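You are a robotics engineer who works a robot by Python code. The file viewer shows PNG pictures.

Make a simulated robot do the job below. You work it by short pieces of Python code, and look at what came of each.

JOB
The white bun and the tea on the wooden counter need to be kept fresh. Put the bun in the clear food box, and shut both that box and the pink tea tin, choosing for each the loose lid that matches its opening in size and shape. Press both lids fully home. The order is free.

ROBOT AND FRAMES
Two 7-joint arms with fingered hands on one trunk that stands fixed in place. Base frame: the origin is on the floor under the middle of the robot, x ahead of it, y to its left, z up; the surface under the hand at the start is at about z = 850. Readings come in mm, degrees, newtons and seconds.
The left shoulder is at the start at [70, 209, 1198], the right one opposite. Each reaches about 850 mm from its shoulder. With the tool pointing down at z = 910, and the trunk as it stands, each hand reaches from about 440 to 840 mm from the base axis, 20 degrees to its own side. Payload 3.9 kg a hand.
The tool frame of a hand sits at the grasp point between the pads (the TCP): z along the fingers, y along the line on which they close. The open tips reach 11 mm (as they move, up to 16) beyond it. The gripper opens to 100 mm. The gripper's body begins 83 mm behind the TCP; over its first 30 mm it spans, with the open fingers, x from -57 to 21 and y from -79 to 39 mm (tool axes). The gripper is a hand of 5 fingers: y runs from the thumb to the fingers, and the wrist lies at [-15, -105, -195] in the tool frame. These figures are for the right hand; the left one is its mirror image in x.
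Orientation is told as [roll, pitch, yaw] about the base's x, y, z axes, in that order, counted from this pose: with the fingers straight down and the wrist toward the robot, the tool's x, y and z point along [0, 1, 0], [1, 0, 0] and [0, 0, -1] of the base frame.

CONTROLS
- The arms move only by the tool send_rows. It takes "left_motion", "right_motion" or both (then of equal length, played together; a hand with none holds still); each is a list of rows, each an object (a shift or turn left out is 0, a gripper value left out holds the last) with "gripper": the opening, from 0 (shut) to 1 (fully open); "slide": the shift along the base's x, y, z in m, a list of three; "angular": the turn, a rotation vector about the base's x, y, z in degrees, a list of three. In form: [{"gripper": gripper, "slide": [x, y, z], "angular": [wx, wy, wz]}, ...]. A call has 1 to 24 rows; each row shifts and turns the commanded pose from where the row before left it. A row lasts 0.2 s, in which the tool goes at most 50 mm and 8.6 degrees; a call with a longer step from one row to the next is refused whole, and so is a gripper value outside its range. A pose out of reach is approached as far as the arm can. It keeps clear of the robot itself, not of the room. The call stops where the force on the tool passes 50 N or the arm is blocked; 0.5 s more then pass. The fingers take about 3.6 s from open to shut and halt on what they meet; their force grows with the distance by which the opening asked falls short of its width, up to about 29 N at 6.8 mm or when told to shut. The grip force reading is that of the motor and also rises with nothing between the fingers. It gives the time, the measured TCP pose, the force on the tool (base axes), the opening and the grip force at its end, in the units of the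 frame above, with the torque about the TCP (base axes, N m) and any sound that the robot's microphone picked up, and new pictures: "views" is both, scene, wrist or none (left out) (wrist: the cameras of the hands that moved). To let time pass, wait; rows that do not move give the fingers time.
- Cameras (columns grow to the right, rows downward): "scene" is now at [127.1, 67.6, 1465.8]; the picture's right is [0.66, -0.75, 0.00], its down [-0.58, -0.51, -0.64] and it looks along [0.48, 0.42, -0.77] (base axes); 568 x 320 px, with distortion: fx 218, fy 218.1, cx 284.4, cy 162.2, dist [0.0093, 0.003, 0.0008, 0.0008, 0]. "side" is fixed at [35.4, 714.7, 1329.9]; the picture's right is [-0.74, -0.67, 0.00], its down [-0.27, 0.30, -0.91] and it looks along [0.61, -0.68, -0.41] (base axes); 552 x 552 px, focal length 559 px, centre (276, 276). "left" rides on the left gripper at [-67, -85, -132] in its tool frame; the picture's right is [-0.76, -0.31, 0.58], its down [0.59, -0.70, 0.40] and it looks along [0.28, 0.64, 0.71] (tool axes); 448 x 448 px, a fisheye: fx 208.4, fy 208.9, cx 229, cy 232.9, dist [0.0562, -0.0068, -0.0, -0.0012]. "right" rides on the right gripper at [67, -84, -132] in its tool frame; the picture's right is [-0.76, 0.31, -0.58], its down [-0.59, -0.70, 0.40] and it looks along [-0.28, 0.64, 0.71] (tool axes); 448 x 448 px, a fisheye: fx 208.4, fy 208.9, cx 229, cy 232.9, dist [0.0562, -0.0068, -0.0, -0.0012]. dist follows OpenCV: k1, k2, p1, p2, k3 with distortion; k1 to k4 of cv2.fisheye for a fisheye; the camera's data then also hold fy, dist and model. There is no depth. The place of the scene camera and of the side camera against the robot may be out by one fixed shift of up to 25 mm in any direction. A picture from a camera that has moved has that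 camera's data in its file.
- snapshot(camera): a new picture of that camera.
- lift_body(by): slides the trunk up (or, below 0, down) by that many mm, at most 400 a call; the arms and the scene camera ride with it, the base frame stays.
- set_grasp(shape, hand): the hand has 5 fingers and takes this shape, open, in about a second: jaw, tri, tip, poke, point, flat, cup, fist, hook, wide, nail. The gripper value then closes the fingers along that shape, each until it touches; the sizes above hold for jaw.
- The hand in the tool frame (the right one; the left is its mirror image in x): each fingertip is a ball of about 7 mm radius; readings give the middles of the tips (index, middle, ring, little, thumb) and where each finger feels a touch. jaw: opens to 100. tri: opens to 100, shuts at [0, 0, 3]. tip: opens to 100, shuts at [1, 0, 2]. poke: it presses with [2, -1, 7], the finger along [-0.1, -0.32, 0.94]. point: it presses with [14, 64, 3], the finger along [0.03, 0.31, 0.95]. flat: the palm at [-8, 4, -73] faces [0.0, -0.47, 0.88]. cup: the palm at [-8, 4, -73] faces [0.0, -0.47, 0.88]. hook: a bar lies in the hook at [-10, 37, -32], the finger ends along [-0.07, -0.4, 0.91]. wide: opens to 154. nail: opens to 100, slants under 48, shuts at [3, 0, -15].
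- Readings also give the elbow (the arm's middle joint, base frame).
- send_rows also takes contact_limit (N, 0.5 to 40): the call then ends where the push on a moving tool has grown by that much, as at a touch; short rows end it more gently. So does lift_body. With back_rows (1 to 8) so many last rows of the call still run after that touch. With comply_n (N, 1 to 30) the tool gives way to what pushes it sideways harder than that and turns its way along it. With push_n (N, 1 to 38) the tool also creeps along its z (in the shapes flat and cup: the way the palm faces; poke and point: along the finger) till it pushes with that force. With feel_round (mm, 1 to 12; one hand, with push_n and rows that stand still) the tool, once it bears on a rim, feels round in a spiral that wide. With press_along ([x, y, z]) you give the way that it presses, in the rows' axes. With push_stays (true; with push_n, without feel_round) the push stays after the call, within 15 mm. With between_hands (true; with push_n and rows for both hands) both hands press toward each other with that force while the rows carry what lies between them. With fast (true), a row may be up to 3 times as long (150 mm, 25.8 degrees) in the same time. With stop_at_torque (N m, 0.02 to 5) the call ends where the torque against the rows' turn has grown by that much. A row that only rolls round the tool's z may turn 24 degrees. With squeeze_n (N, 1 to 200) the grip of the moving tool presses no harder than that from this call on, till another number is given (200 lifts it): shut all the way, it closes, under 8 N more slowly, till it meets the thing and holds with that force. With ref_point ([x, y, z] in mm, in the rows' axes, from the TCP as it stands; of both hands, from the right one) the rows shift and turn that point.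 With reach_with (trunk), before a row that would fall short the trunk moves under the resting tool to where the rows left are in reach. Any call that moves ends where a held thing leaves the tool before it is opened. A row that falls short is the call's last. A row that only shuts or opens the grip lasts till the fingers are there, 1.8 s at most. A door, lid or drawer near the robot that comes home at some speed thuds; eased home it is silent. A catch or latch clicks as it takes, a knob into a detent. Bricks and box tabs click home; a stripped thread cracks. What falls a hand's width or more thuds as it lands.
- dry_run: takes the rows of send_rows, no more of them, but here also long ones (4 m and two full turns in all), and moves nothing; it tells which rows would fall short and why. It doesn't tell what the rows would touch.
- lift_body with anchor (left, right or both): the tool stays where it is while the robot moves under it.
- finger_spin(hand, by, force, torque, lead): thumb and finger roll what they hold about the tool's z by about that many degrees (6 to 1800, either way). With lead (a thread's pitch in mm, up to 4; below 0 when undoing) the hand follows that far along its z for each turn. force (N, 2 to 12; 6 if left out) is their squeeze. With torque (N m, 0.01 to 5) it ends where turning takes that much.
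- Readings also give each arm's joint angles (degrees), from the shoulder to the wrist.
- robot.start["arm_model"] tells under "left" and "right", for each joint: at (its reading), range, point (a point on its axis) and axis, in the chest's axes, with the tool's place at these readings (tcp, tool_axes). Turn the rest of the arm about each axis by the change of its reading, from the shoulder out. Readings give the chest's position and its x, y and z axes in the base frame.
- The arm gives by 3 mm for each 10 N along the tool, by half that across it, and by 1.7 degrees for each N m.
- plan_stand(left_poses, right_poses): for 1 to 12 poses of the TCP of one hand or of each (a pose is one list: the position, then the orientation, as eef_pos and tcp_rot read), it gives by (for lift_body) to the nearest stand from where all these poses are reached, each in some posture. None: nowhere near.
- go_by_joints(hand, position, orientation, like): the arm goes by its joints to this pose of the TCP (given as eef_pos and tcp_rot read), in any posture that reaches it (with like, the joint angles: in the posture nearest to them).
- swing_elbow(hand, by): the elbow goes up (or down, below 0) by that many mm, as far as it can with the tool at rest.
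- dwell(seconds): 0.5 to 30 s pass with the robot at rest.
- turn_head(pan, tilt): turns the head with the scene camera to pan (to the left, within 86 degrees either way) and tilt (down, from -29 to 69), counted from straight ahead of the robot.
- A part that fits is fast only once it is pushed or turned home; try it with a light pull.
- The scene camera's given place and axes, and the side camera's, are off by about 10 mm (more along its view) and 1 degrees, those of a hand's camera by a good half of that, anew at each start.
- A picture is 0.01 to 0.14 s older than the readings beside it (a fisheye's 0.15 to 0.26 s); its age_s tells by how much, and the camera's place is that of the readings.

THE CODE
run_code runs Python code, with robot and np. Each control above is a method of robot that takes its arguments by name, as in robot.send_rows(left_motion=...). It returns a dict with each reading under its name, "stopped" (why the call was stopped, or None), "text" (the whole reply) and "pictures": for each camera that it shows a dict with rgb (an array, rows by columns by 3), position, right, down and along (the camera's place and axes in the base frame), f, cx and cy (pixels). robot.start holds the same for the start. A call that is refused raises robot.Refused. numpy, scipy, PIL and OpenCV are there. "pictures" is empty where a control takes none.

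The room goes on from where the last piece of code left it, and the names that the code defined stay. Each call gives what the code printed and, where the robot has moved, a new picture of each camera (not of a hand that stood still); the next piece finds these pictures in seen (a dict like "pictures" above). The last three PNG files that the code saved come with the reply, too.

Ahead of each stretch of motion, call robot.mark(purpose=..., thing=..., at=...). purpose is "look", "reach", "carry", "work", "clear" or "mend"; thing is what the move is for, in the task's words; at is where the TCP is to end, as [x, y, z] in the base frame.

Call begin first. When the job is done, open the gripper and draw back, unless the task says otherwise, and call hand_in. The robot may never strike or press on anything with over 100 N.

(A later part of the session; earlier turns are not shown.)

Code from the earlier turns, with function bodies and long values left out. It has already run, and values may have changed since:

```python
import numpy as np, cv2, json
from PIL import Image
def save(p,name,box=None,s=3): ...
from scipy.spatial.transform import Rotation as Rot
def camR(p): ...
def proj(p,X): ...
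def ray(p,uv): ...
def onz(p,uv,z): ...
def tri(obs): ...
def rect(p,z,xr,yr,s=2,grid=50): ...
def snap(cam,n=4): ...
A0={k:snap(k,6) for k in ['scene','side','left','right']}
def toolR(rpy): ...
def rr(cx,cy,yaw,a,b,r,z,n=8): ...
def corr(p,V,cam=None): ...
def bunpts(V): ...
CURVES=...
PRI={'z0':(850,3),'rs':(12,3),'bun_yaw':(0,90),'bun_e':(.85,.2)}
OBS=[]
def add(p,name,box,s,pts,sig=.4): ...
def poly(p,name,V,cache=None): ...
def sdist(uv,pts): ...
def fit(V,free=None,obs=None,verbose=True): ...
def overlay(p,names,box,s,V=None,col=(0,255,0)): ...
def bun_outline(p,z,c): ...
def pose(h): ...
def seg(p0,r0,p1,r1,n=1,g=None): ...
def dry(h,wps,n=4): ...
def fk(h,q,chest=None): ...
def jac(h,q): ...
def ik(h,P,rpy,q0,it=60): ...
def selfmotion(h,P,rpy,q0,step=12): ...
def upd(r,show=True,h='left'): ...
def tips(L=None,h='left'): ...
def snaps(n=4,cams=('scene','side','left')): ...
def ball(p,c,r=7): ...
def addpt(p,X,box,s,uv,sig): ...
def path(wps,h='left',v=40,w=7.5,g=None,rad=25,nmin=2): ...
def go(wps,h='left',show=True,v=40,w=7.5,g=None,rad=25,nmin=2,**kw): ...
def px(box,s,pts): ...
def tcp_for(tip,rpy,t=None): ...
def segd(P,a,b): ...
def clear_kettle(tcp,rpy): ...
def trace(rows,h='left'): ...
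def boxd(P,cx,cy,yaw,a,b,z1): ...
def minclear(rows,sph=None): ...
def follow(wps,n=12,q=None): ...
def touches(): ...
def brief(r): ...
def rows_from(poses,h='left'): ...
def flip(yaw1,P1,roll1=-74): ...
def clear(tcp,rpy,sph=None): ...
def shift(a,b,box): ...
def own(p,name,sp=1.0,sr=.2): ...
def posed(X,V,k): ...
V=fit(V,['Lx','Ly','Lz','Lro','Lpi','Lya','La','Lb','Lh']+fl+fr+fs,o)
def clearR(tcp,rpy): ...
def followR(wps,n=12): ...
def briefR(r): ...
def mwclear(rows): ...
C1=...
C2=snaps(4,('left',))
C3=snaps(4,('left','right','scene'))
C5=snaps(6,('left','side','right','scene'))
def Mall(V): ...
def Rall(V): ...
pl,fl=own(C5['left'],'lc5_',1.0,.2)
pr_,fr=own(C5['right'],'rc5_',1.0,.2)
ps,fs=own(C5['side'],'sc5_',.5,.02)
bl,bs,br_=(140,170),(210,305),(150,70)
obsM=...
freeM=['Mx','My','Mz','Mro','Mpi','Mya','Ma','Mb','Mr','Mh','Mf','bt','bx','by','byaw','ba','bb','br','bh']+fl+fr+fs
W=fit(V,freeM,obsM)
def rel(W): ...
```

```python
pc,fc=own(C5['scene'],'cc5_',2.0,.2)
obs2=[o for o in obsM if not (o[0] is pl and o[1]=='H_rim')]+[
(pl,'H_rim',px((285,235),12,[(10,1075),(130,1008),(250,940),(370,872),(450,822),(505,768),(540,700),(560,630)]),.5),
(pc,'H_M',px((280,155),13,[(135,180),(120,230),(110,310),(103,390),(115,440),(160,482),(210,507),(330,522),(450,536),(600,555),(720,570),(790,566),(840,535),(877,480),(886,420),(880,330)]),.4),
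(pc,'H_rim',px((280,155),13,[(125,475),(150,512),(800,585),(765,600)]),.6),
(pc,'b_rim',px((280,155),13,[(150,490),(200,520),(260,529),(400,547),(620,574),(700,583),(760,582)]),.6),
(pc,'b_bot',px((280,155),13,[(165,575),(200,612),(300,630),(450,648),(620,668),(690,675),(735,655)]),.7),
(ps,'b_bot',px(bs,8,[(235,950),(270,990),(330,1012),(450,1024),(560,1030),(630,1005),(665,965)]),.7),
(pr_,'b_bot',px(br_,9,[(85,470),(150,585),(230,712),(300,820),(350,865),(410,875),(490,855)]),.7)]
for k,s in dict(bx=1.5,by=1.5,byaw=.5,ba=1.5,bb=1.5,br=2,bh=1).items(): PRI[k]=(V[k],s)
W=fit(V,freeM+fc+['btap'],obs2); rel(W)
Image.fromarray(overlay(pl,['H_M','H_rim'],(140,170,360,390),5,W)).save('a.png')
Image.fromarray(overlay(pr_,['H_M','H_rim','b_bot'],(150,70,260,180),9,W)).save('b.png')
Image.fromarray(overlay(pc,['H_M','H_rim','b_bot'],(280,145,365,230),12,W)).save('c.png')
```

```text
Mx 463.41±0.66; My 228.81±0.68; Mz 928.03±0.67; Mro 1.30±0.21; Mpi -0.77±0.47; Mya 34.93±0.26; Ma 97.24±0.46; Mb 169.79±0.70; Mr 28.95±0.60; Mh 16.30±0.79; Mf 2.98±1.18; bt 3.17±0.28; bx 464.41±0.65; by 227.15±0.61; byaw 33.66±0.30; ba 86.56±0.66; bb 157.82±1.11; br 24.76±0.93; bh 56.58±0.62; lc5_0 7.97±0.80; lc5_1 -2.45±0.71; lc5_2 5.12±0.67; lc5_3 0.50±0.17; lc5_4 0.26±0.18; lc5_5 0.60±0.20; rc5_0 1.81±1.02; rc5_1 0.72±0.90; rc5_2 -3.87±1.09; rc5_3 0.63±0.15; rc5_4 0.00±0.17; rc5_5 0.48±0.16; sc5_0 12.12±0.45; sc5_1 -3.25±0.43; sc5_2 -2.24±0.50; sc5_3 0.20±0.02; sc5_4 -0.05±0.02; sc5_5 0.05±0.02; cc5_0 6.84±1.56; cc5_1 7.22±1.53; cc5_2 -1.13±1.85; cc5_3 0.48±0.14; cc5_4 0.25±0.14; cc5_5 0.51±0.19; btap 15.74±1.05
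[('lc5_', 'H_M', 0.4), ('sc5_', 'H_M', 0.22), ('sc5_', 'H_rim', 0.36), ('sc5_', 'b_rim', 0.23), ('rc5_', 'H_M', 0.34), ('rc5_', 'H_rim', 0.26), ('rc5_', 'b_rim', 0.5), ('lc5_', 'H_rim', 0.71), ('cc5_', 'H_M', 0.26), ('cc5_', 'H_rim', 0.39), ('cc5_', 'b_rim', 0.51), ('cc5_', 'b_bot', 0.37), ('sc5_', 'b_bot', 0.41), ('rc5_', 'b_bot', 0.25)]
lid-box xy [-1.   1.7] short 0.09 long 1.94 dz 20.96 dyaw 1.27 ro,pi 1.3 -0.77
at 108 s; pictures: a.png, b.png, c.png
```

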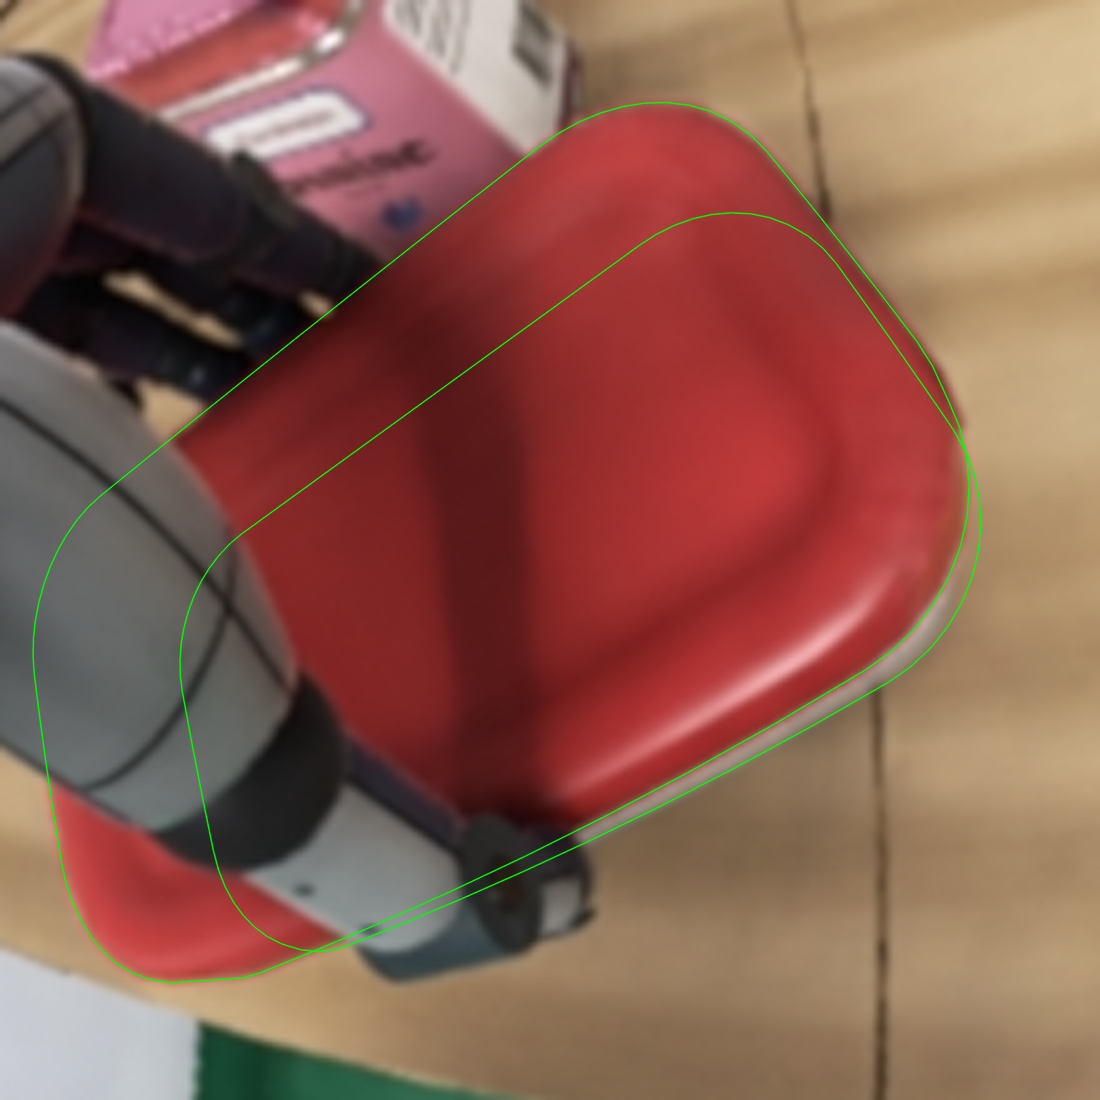

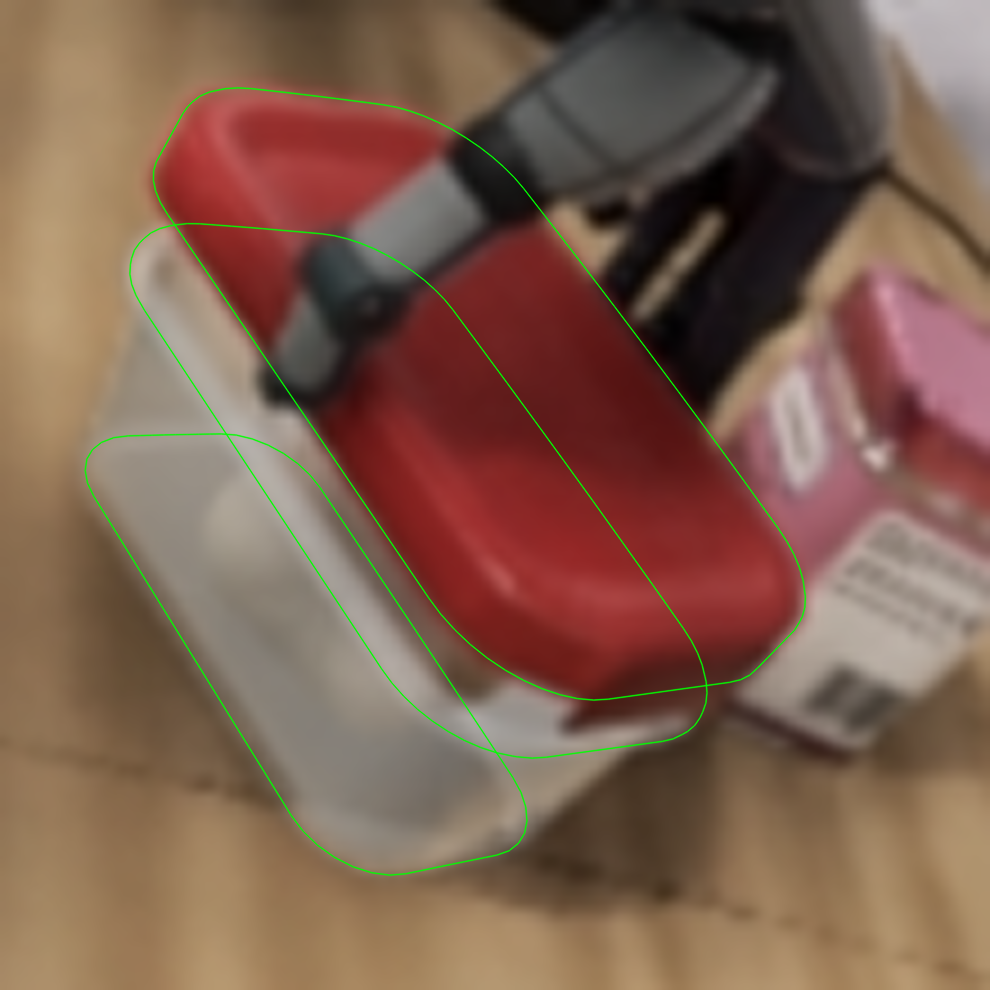

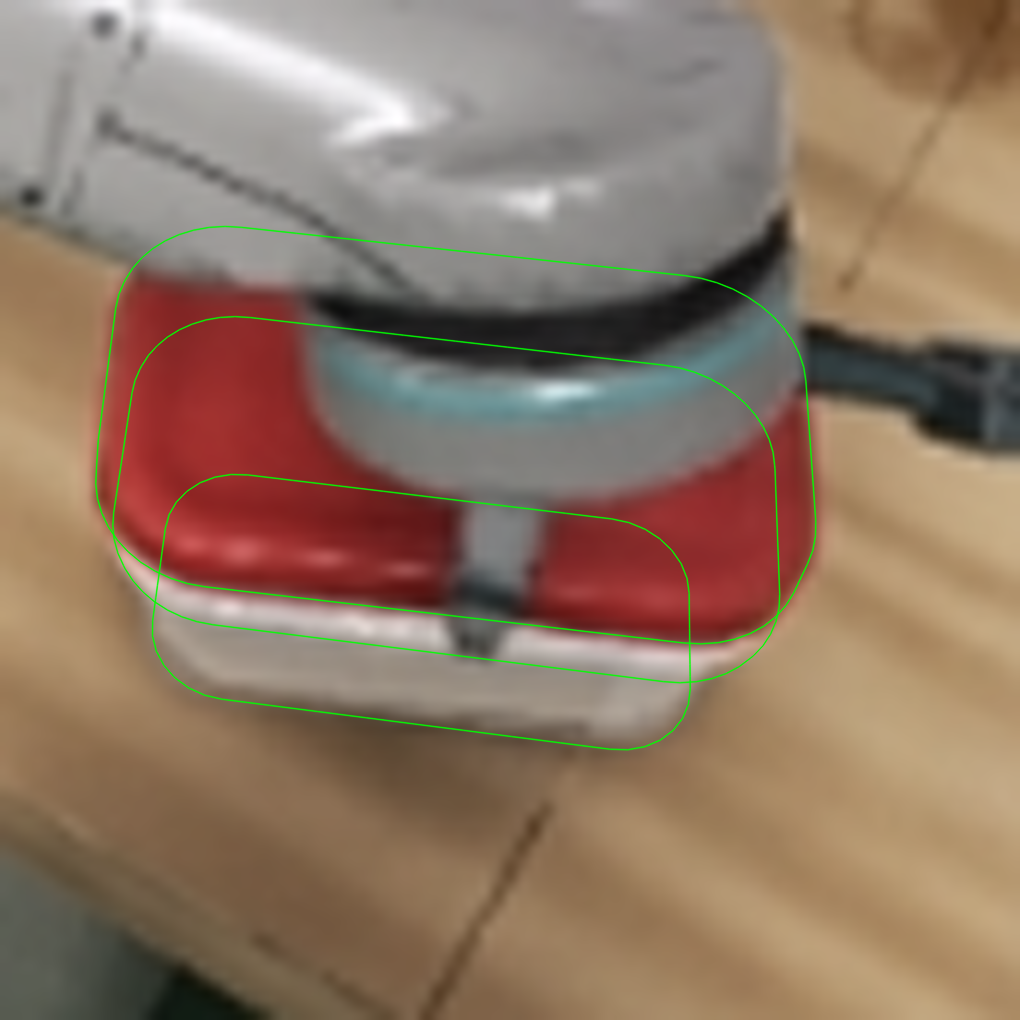

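```python
V.update(W)
p,r=pose('left')
Rl=Rot.from_euler('xyz',[V['Mro'],V['Mpi'],V['Mya']],degrees=True); Rt=Rot.from_euler('xyz',[0.1,-0.2,V['byaw']+.15],degrees=True)
dR=Rt*Rl.inv(); c=np.array([V['Mx'],V['My'],V['Mz']]); yb=np.radians(V['byaw']); eL=np.array([-np.sin(yb),np.cos(yb),0]); eS=np.array([np.cos(yb),np.sin(yb),0])
d=(c-1.6*eL)+dR.apply(p-c)-p; rv=dR.as_rotvec(degrees=True); print(d,rv)
rows=[{'slide':[d[0]/2000,d[1]/2000,(d[2]/2-2)/1000],'angular':list(rv/2)} for _ in range(2)]+[{'slide':[0,0,-.003]} for _ in range(4)]
robot.mark(purpose='carry',thing='red lid onto the clear food box',at=[float(p[0]+d[0]),float(p[1]+d[1]),910.])
r=robot.send_rows(left_motion=rows,contact_limit=3); brief(r); print(r.get('heard'))
C6=snaps(4,('scene','side','left','right'))
save(C6['left'],'a.png',(140,170,360,390),5);save(C6['side'],'b.png',(210,305,330,435),8);save(C6['right'],'c.png',(150,70,260,180),9)
```

```text
[ 0.8 -1.1  0.1] [-1.3 -0.2 -1.1]
109.1 [469.2, 224.3, 925.3] [-1.2, 0.5, 33.0] F [-0.6, 0.5, 0.7] None w 97.2 g 8.0 
   tips [[-6.4, 50.9, 1.4], [10.6, 49.8, 4.4], [26.7, 50.2, 0.2], [43.5, 45.5, -17.7], [0.3, -58.6, 2.4]] 
   touch [[-5.7, 45.4, -3.8], [11.4, 44.0, 3.9], [26.3, 44.3, -2.5], None, [-0.1, -52.7, 1.9]] None None
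None
at 109 s; pictures: scene, left, side, a.png, b.png, c.png
```

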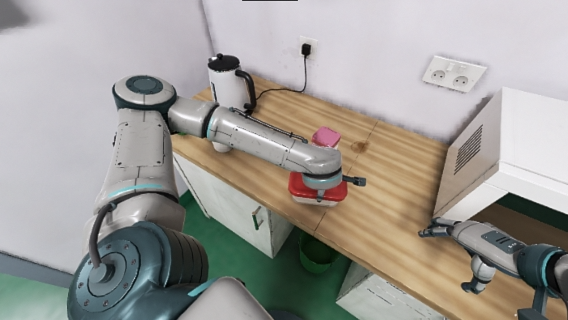

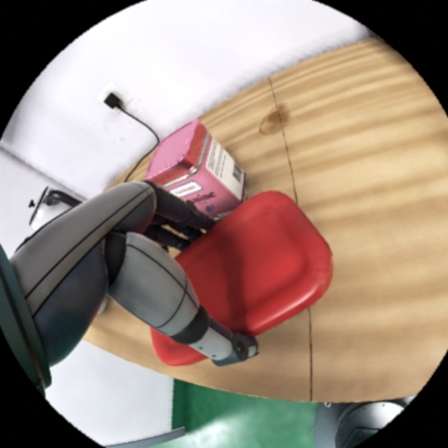

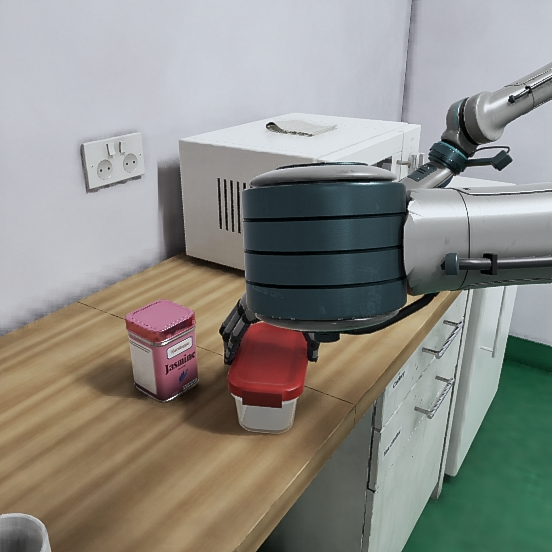

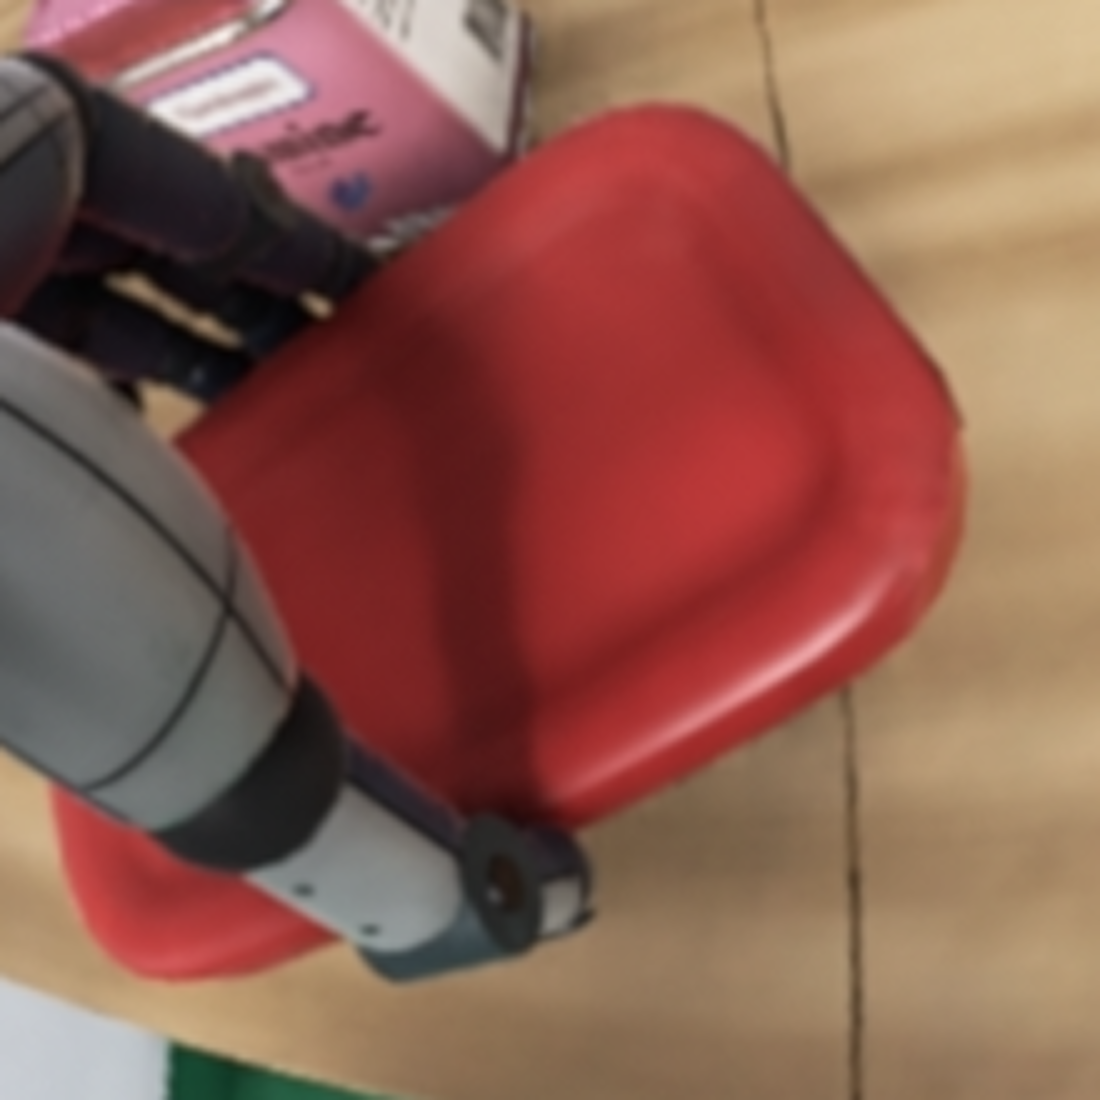

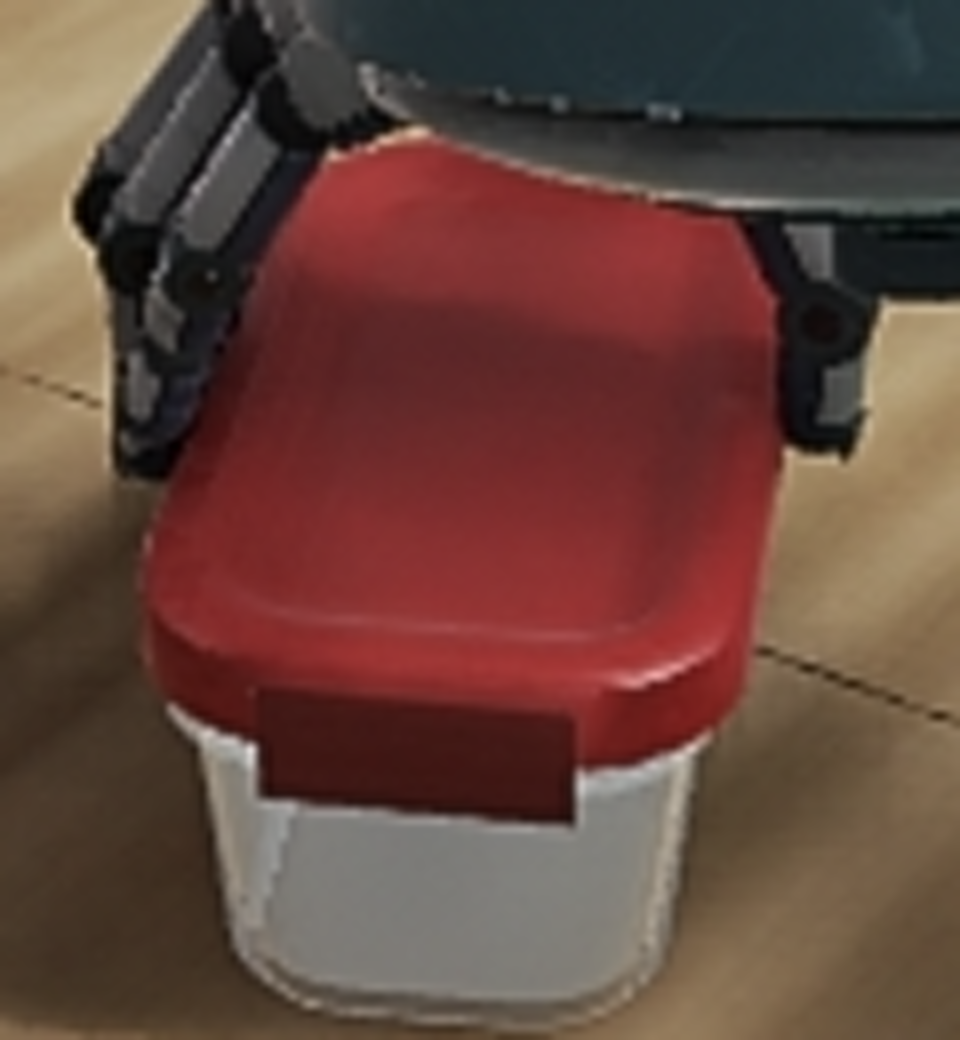

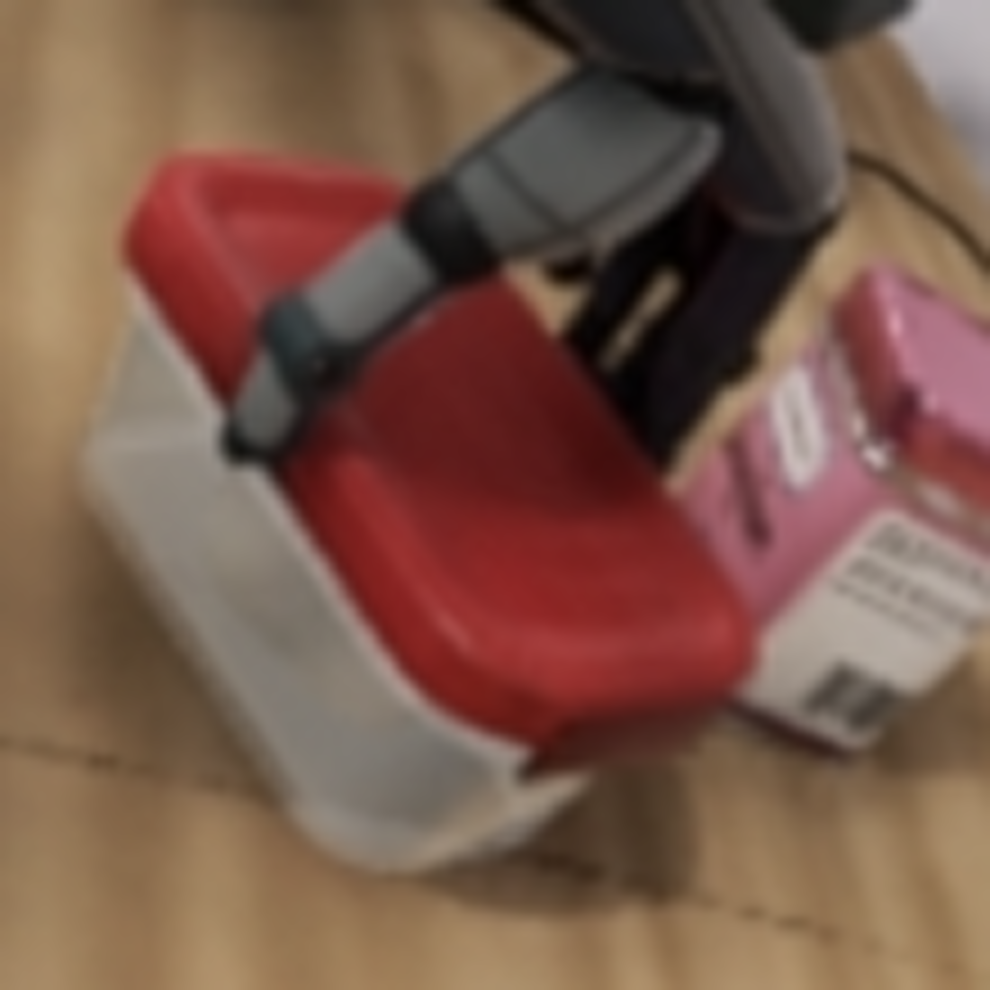

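```python
r=robot.send_rows(left_motion=[{'slide':[0,0,-.0015]} for _ in range(14)],contact_limit=3); brief(r); print(r.get('heard')); print(r['text'][:900])
C7=snaps(4,('scene','side','left','right'))
print('lid in hand',shift(C6['left'],C7['left'],(250,200,325,310)),'box',shift(C6['side'],C7['side'],(232,416,300,438)))
save(C7['left'],'a.png',(140,170,360,390),5);save(C7['side'],'b.png',(210,305,330,435),8);save(C7['right'],'c.png',(150,70,260,180),9)
```

```text
110.4 [469.6, 223.7, 923.3] [-1.2, 0.3, 33.1] F [0.5, 0.8, 1.1] None w 97.3 g 8.5 
   tips [[-6.4, 50.9, 1.4], [10.6, 49.8, 4.4], [26.7, 50.2, 0.2], [43.5, 45.5, -17.7], [0.3, -58.6, 2.4]] 
   touch [[-6.1, 45.6, -3.7], [10.9, 43.8, 3.9], [26.4, 44.4, -1.9], None, [-0.3, -52.9, 0.9]] stopped in row 4 (left hand): the force on the tool changed by as much as was asked; the commanded pose now lies on the row's line, as far along as the tool got None
None
time: 110.4
left_eef_pos: [469.6, 223.7, 923.3]
left_tcp_rot: [-1.2, 0.3, 33.1]
left_contact_force: [0.5, 0.8, 1.1]
left_ft_torque: [-0.03, -0.02, 0.0]
left_grip_width: 97.3
left_grip_force: 8.5
left_shape: wide
left_fingertips: [[-6.4, 50.9, 1.4], [10.6, 49.8, 4.4], [26.7, 50.2, 0.2], [43.5, 45.5, -17.7], [0.3, -58.6, 2.4]]
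left_touch: [[-6.1, 45.6, -3.7], [10.9, 43.8, 3.9], [26.4, 44.4, -1.9], -, [-0.3, -52.9, 0.9]]
left_joint angles: [103.6, 66.4, 60.6, 131.4, 16.5, 96.6, -102.6]
left_elbow: [208.7, 462.4, 1216.2]
right_eef_pos: [439.1, -92.3, 998.4]
right_tcp_rot: [-0.3, 0.1, 60.2]
right_contact_force: [0.0, -0.1, 0.1]
right_ft_torque: [-0.05, 0.03, -0.03]
right_grip_width: 93.0
right_grip_force: 0.0
right_shape: tri
right_fingertips: [[9.0, 53.6, 0.2], [-9.3, 52.9, 3.5], [-23.7, -16.0, -40.8], [-32.7, -15.6, -48.3], [-0.1, -53.4, 3.2]]
right_joint angles: [141.0, 54.2, 34.4, 128.1, 
lid in hand [-0.17000000178813934, -0.15000000596046448] box [0.019999999552965164, 0.029999999329447746]
at 110 s; pictures: scene, side, a.png, b.png, c.png
```

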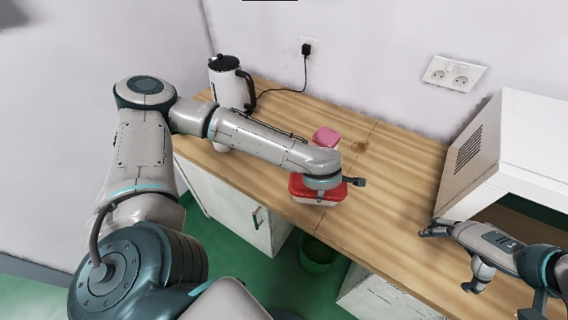

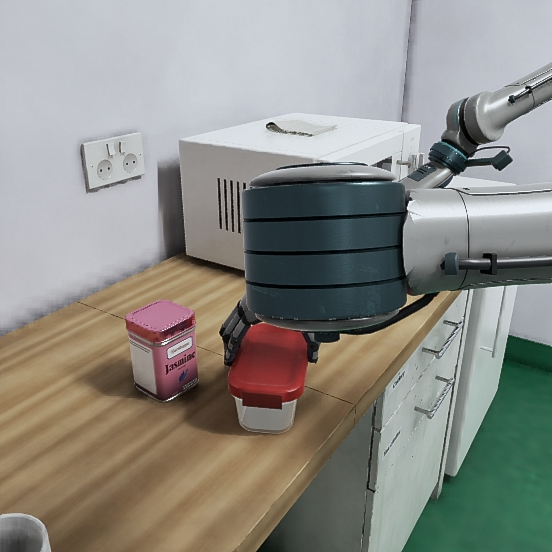

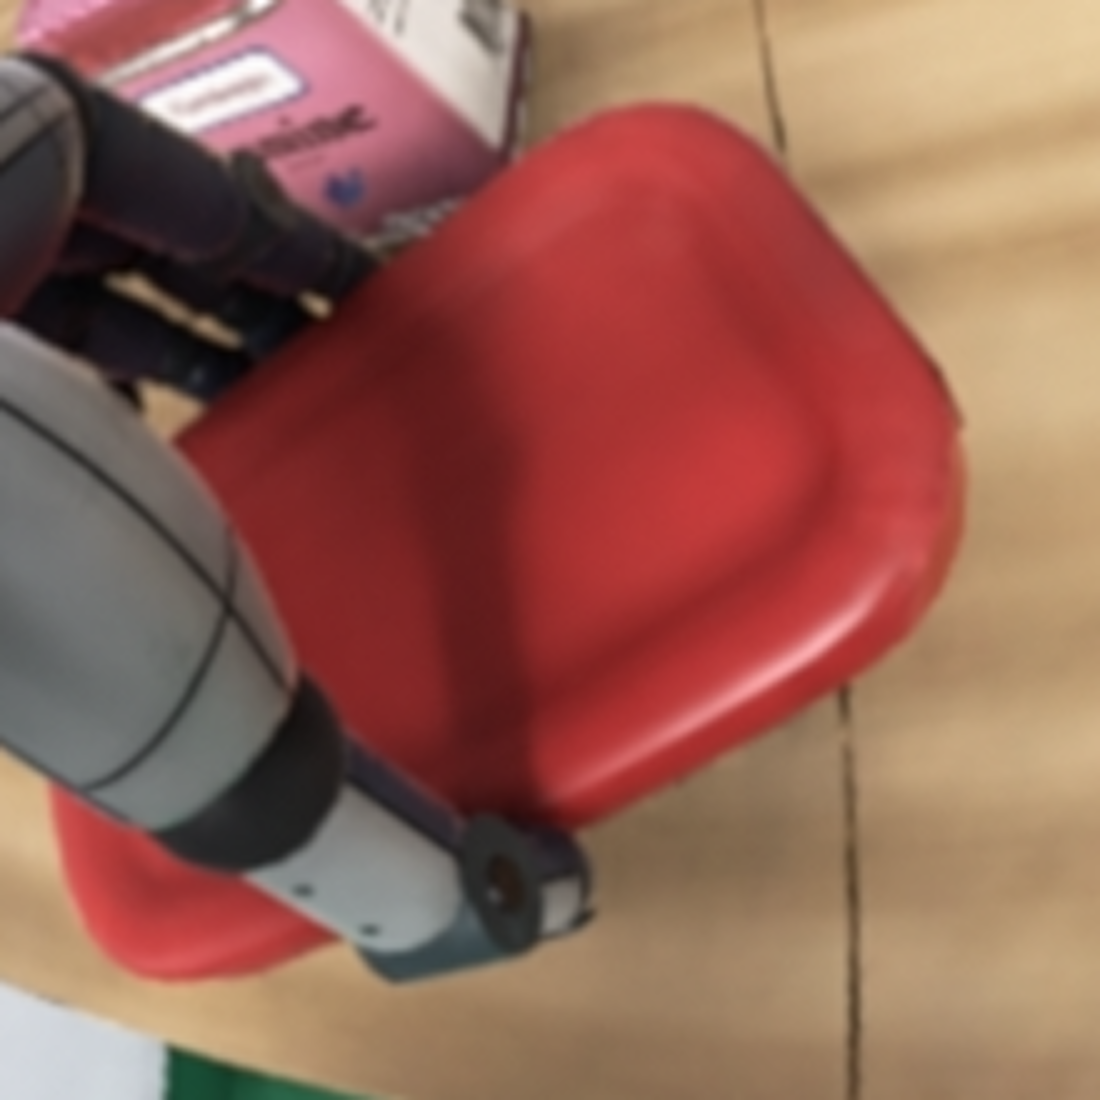

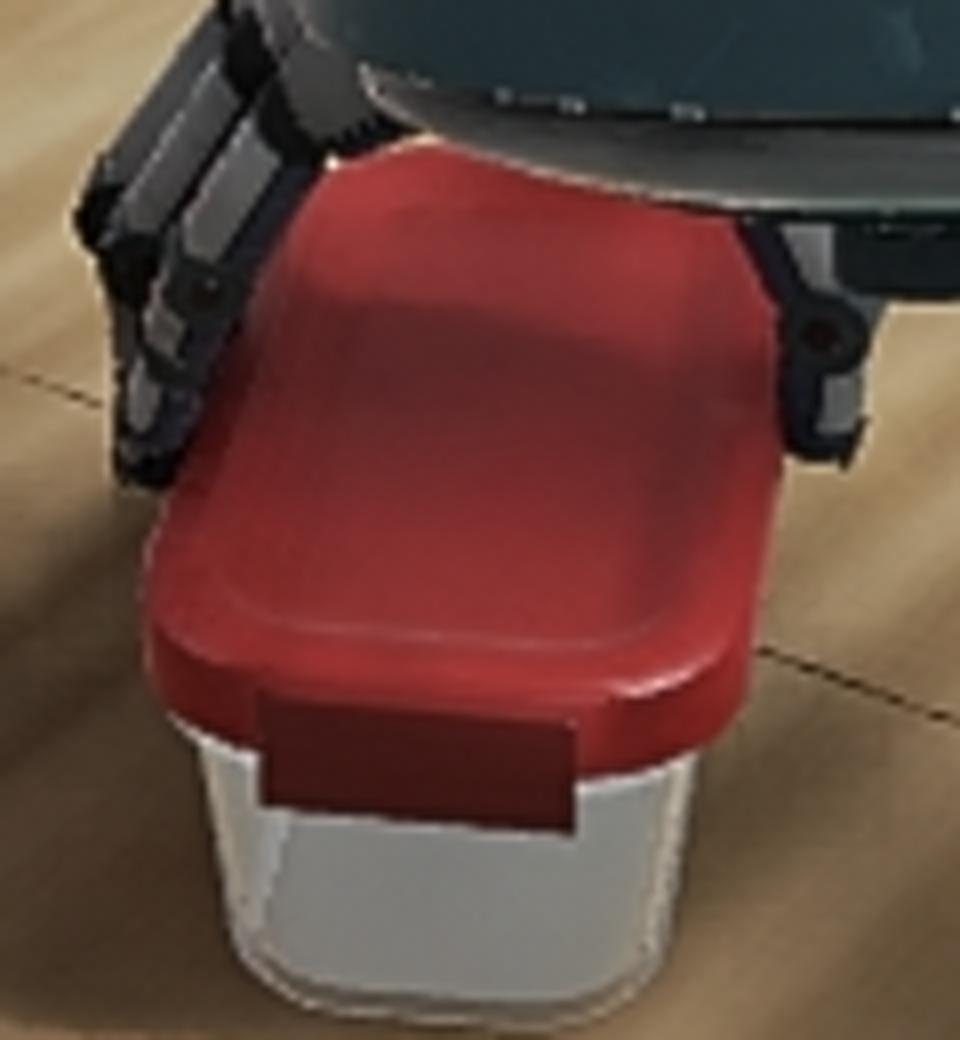

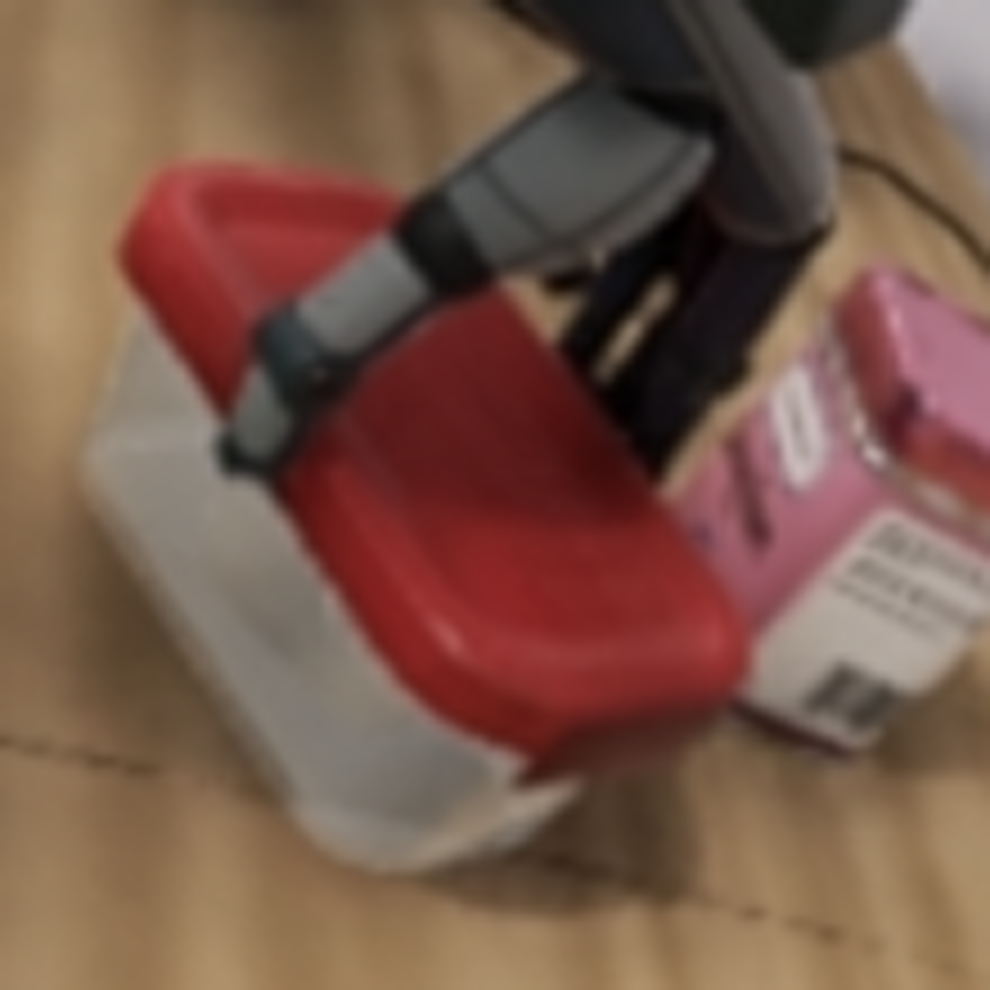

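```python
robot.mark(purpose='work',thing='press the red lid onto the clear food box',at=[469.5,224.,910.])
r=robot.send_rows(left_motion=[{'slide':[0,0,-.001]} for _ in range(3)]+[{},{},{}],contact_limit=7); brief(r); print(r.get('heard')); print([l for l in r['text'].split('\n') if 'left' in l and ('force' in l or 'torque' in l)])
C8=snaps(4,('scene','side','left','right'))
print('lid in hand R',shift(C6['left'],C8['left'],(250,200,325,310)),'L',shift(C6['left'],C8['left'],(148,335,200,372)),'box',shift(C6['side'],C8['side'],(232,416,300,438)),'tab side',shift(C7['side'],C8['side'],(238,388,286,412)))
save(C8['left'],'a.png',(140,170,360,390),5);save(C8['side'],'b.png',(210,305,330,435),8);save(C8['right'],'c.png',(150,70,260,180),9)
```

```text
111.7 [470.9, 223.8, 922.8] [-1.3, 0.3, 33.1] F [0.6, 0.3, 6.1] [0.55, 0.31, 5.71] w 96.5 g 7.8 
   tips [[-7.6, 50.9, 1.5], [10.6, 49.8, 4.4], [27.1, 49.5, 1.3], [43.5, 45.5, -17.7], [0.0, -58.5, 1.8]] 
   touch [[-7.6, 44.1, -4.9], [10.6, 44.1, 4.2], [27.1, 44.0, -3.3], None, [0.0, -52.7, 1.2]] None None
None
['left_contact_force: [0.6, 0.3, 6.1]', 'left_mean force: [0.55, 0.31, 5.71]', 'left_ft_torque: [0.02, 0.01, 0.02]', 'left_grip_force: 7.8']
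lid in hand R [0.46000000834465027, -0.03999999910593033] L [-0.27000001072883606, 0.019999999552965164] box [-0.019999999552965164, 0.05999999865889549] tab side [-0.05000000074505806, 0.07999999821186066]
at 112 s; pictures: scene, side, a.png, b.png, c.png
```

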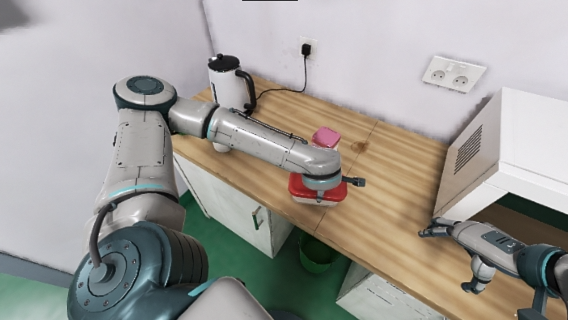

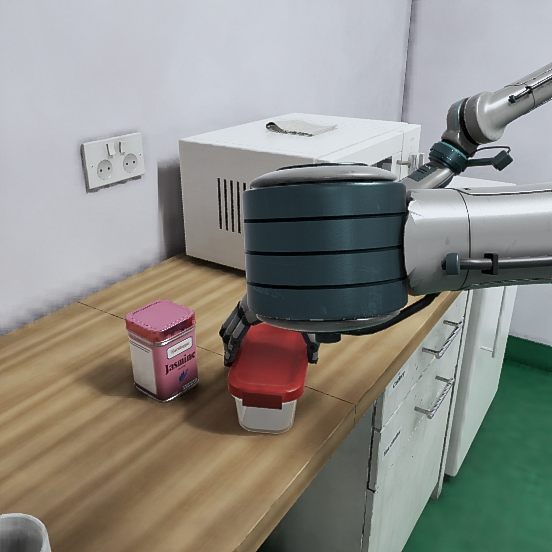

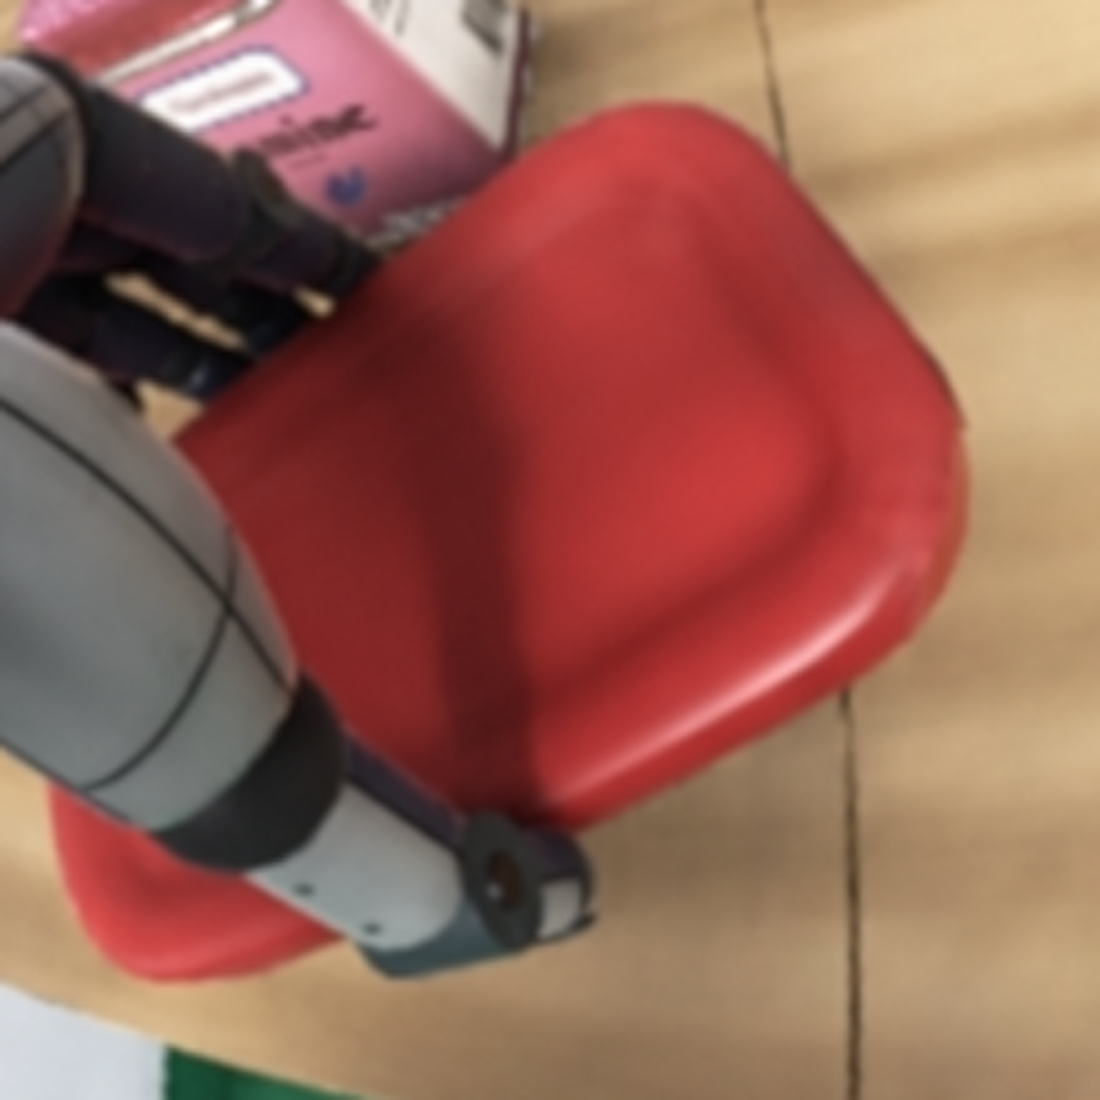

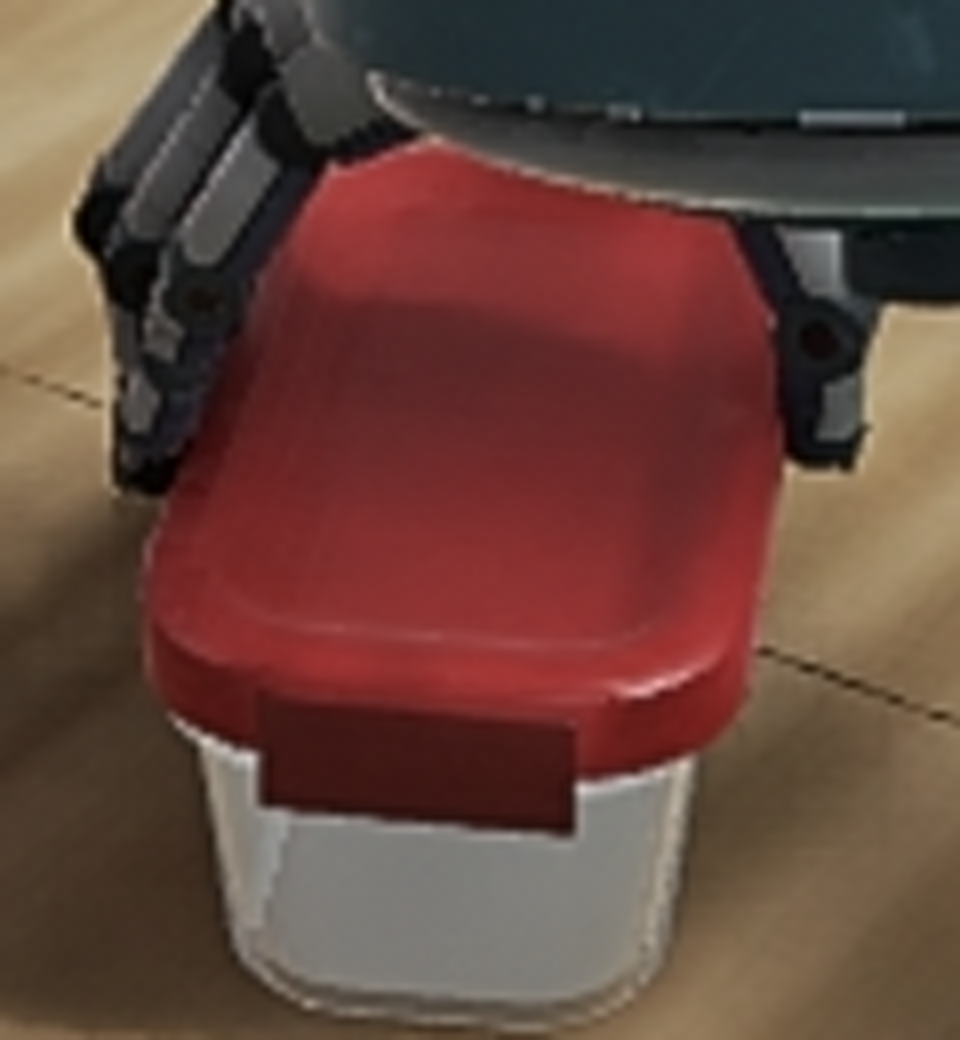

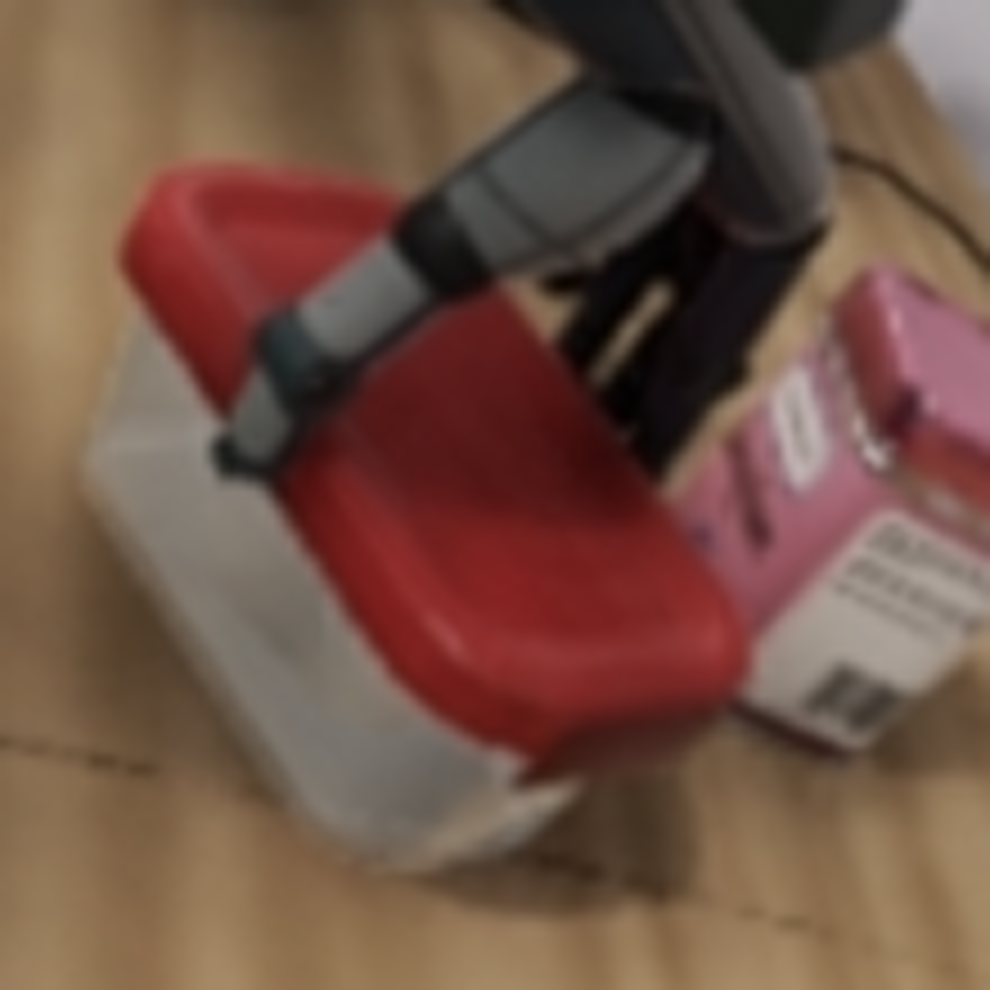

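```python
for k in ['A19','A20','A21','A22','A23','A24','B1','B2','C5','C6','C7','C8']:
    A=globals()[k]; p=list(A.values())[0]; L=p.get('L',{})
    print(k,list(A),L.get('time'),L.get('left_eef_pos'),L.get('left_contact_force'),L.get('left_ft_torque'),L.get('left_grip_width'),L.get('heard'))
save(A0['scene'],'a.png',None,2); save(A0['side'],'b.png',None,2)
print(list(C1),list(C2),list(C3))
save(C1['side'],'c.png',(60,270,200,380),8)
```

```text
A19 ['scene', 'side', 'left'] 54.5 [538.9, 433.2, 878.1] [0.7, 0.7, -0.6] [0.01, 0.01, 0.01] 77.5 thud
A20 ['scene', 'side', 'left'] 55.5 [538.8, 433.3, 877.8] [-0.3, -0.6, -0.3] [0.01, 0.01, 0.0] 77.5 thud
A21 ['scene', 'side', 'left', 'right'] 58.6 [608.3, 299.6, 988.8] [-0.8, -0.6, -0.1] [-0.01, 0.0, -0.02] 77.5 thud
A22 ['side', 'left', 'right'] 61.8 [605.9, 299.7, 961.7] [-0.1, 0.0, 1.9] [-0.02, -0.03, 0.0] 77.5 thud
A23 ['side', 'left', 'right'] 64.8 [605.1, 299.2, 961.9] [-2.2, 0.1, 15.1] [-0.03, 0.17, 0.01] 75.1 snap
A24 ['side', 'left'] 66.4 [607.1, 300.7, 963.2] [-0.7, -0.4, -3.0] [-0.03, 0.0, 0.01] 76.2 snap
B1 ['scene', 'side', 'left', 'right'] 71.3 [640.4, 339.2, 1071.4] [0.0, 0.1, 0.0] [0.0, -0.03, -0.02] 98.2 snap
B2 ['side', 'right'] 72.8 [640.4, 339.4, 1071.4] [0.4, 1.4, -0.3] [0.03, -0.01, -0.01] 98.2 snap
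C5 ['left', 'side', 'right', 'scene'] 107.5 [469.3, 224.7, 941.0] [-0.5, -0.6, -0.6] [-0.02, 0.0, -0.02] 97.2 snap
C6 ['scene', 'side', 'left', 'right'] 109.1 [469.2, 224.3, 925.3] [-0.6, 0.5, 0.7] [0.0, 0.01, -0.02] 97.2 snap
C7 ['scene', 'side', 'left', 'right'] 110.4 [469.6, 223.7, 923.3] [0.5, 0.8, 1.1] [-0.03, -0.02, 0.0] 97.3 snap
C8 ['scene', 'side', 'left', 'right'] 111.7 [470.9, 223.8, 922.8] [0.6, 0.3, 6.1] [0.02, 0.01, 0.02] 96.5 snap
['scene', 'side', 'left', 'right'] ['left'] ['left', 'right', 'scene']
at 112 s; pictures: a.png, b.png, c.png
```

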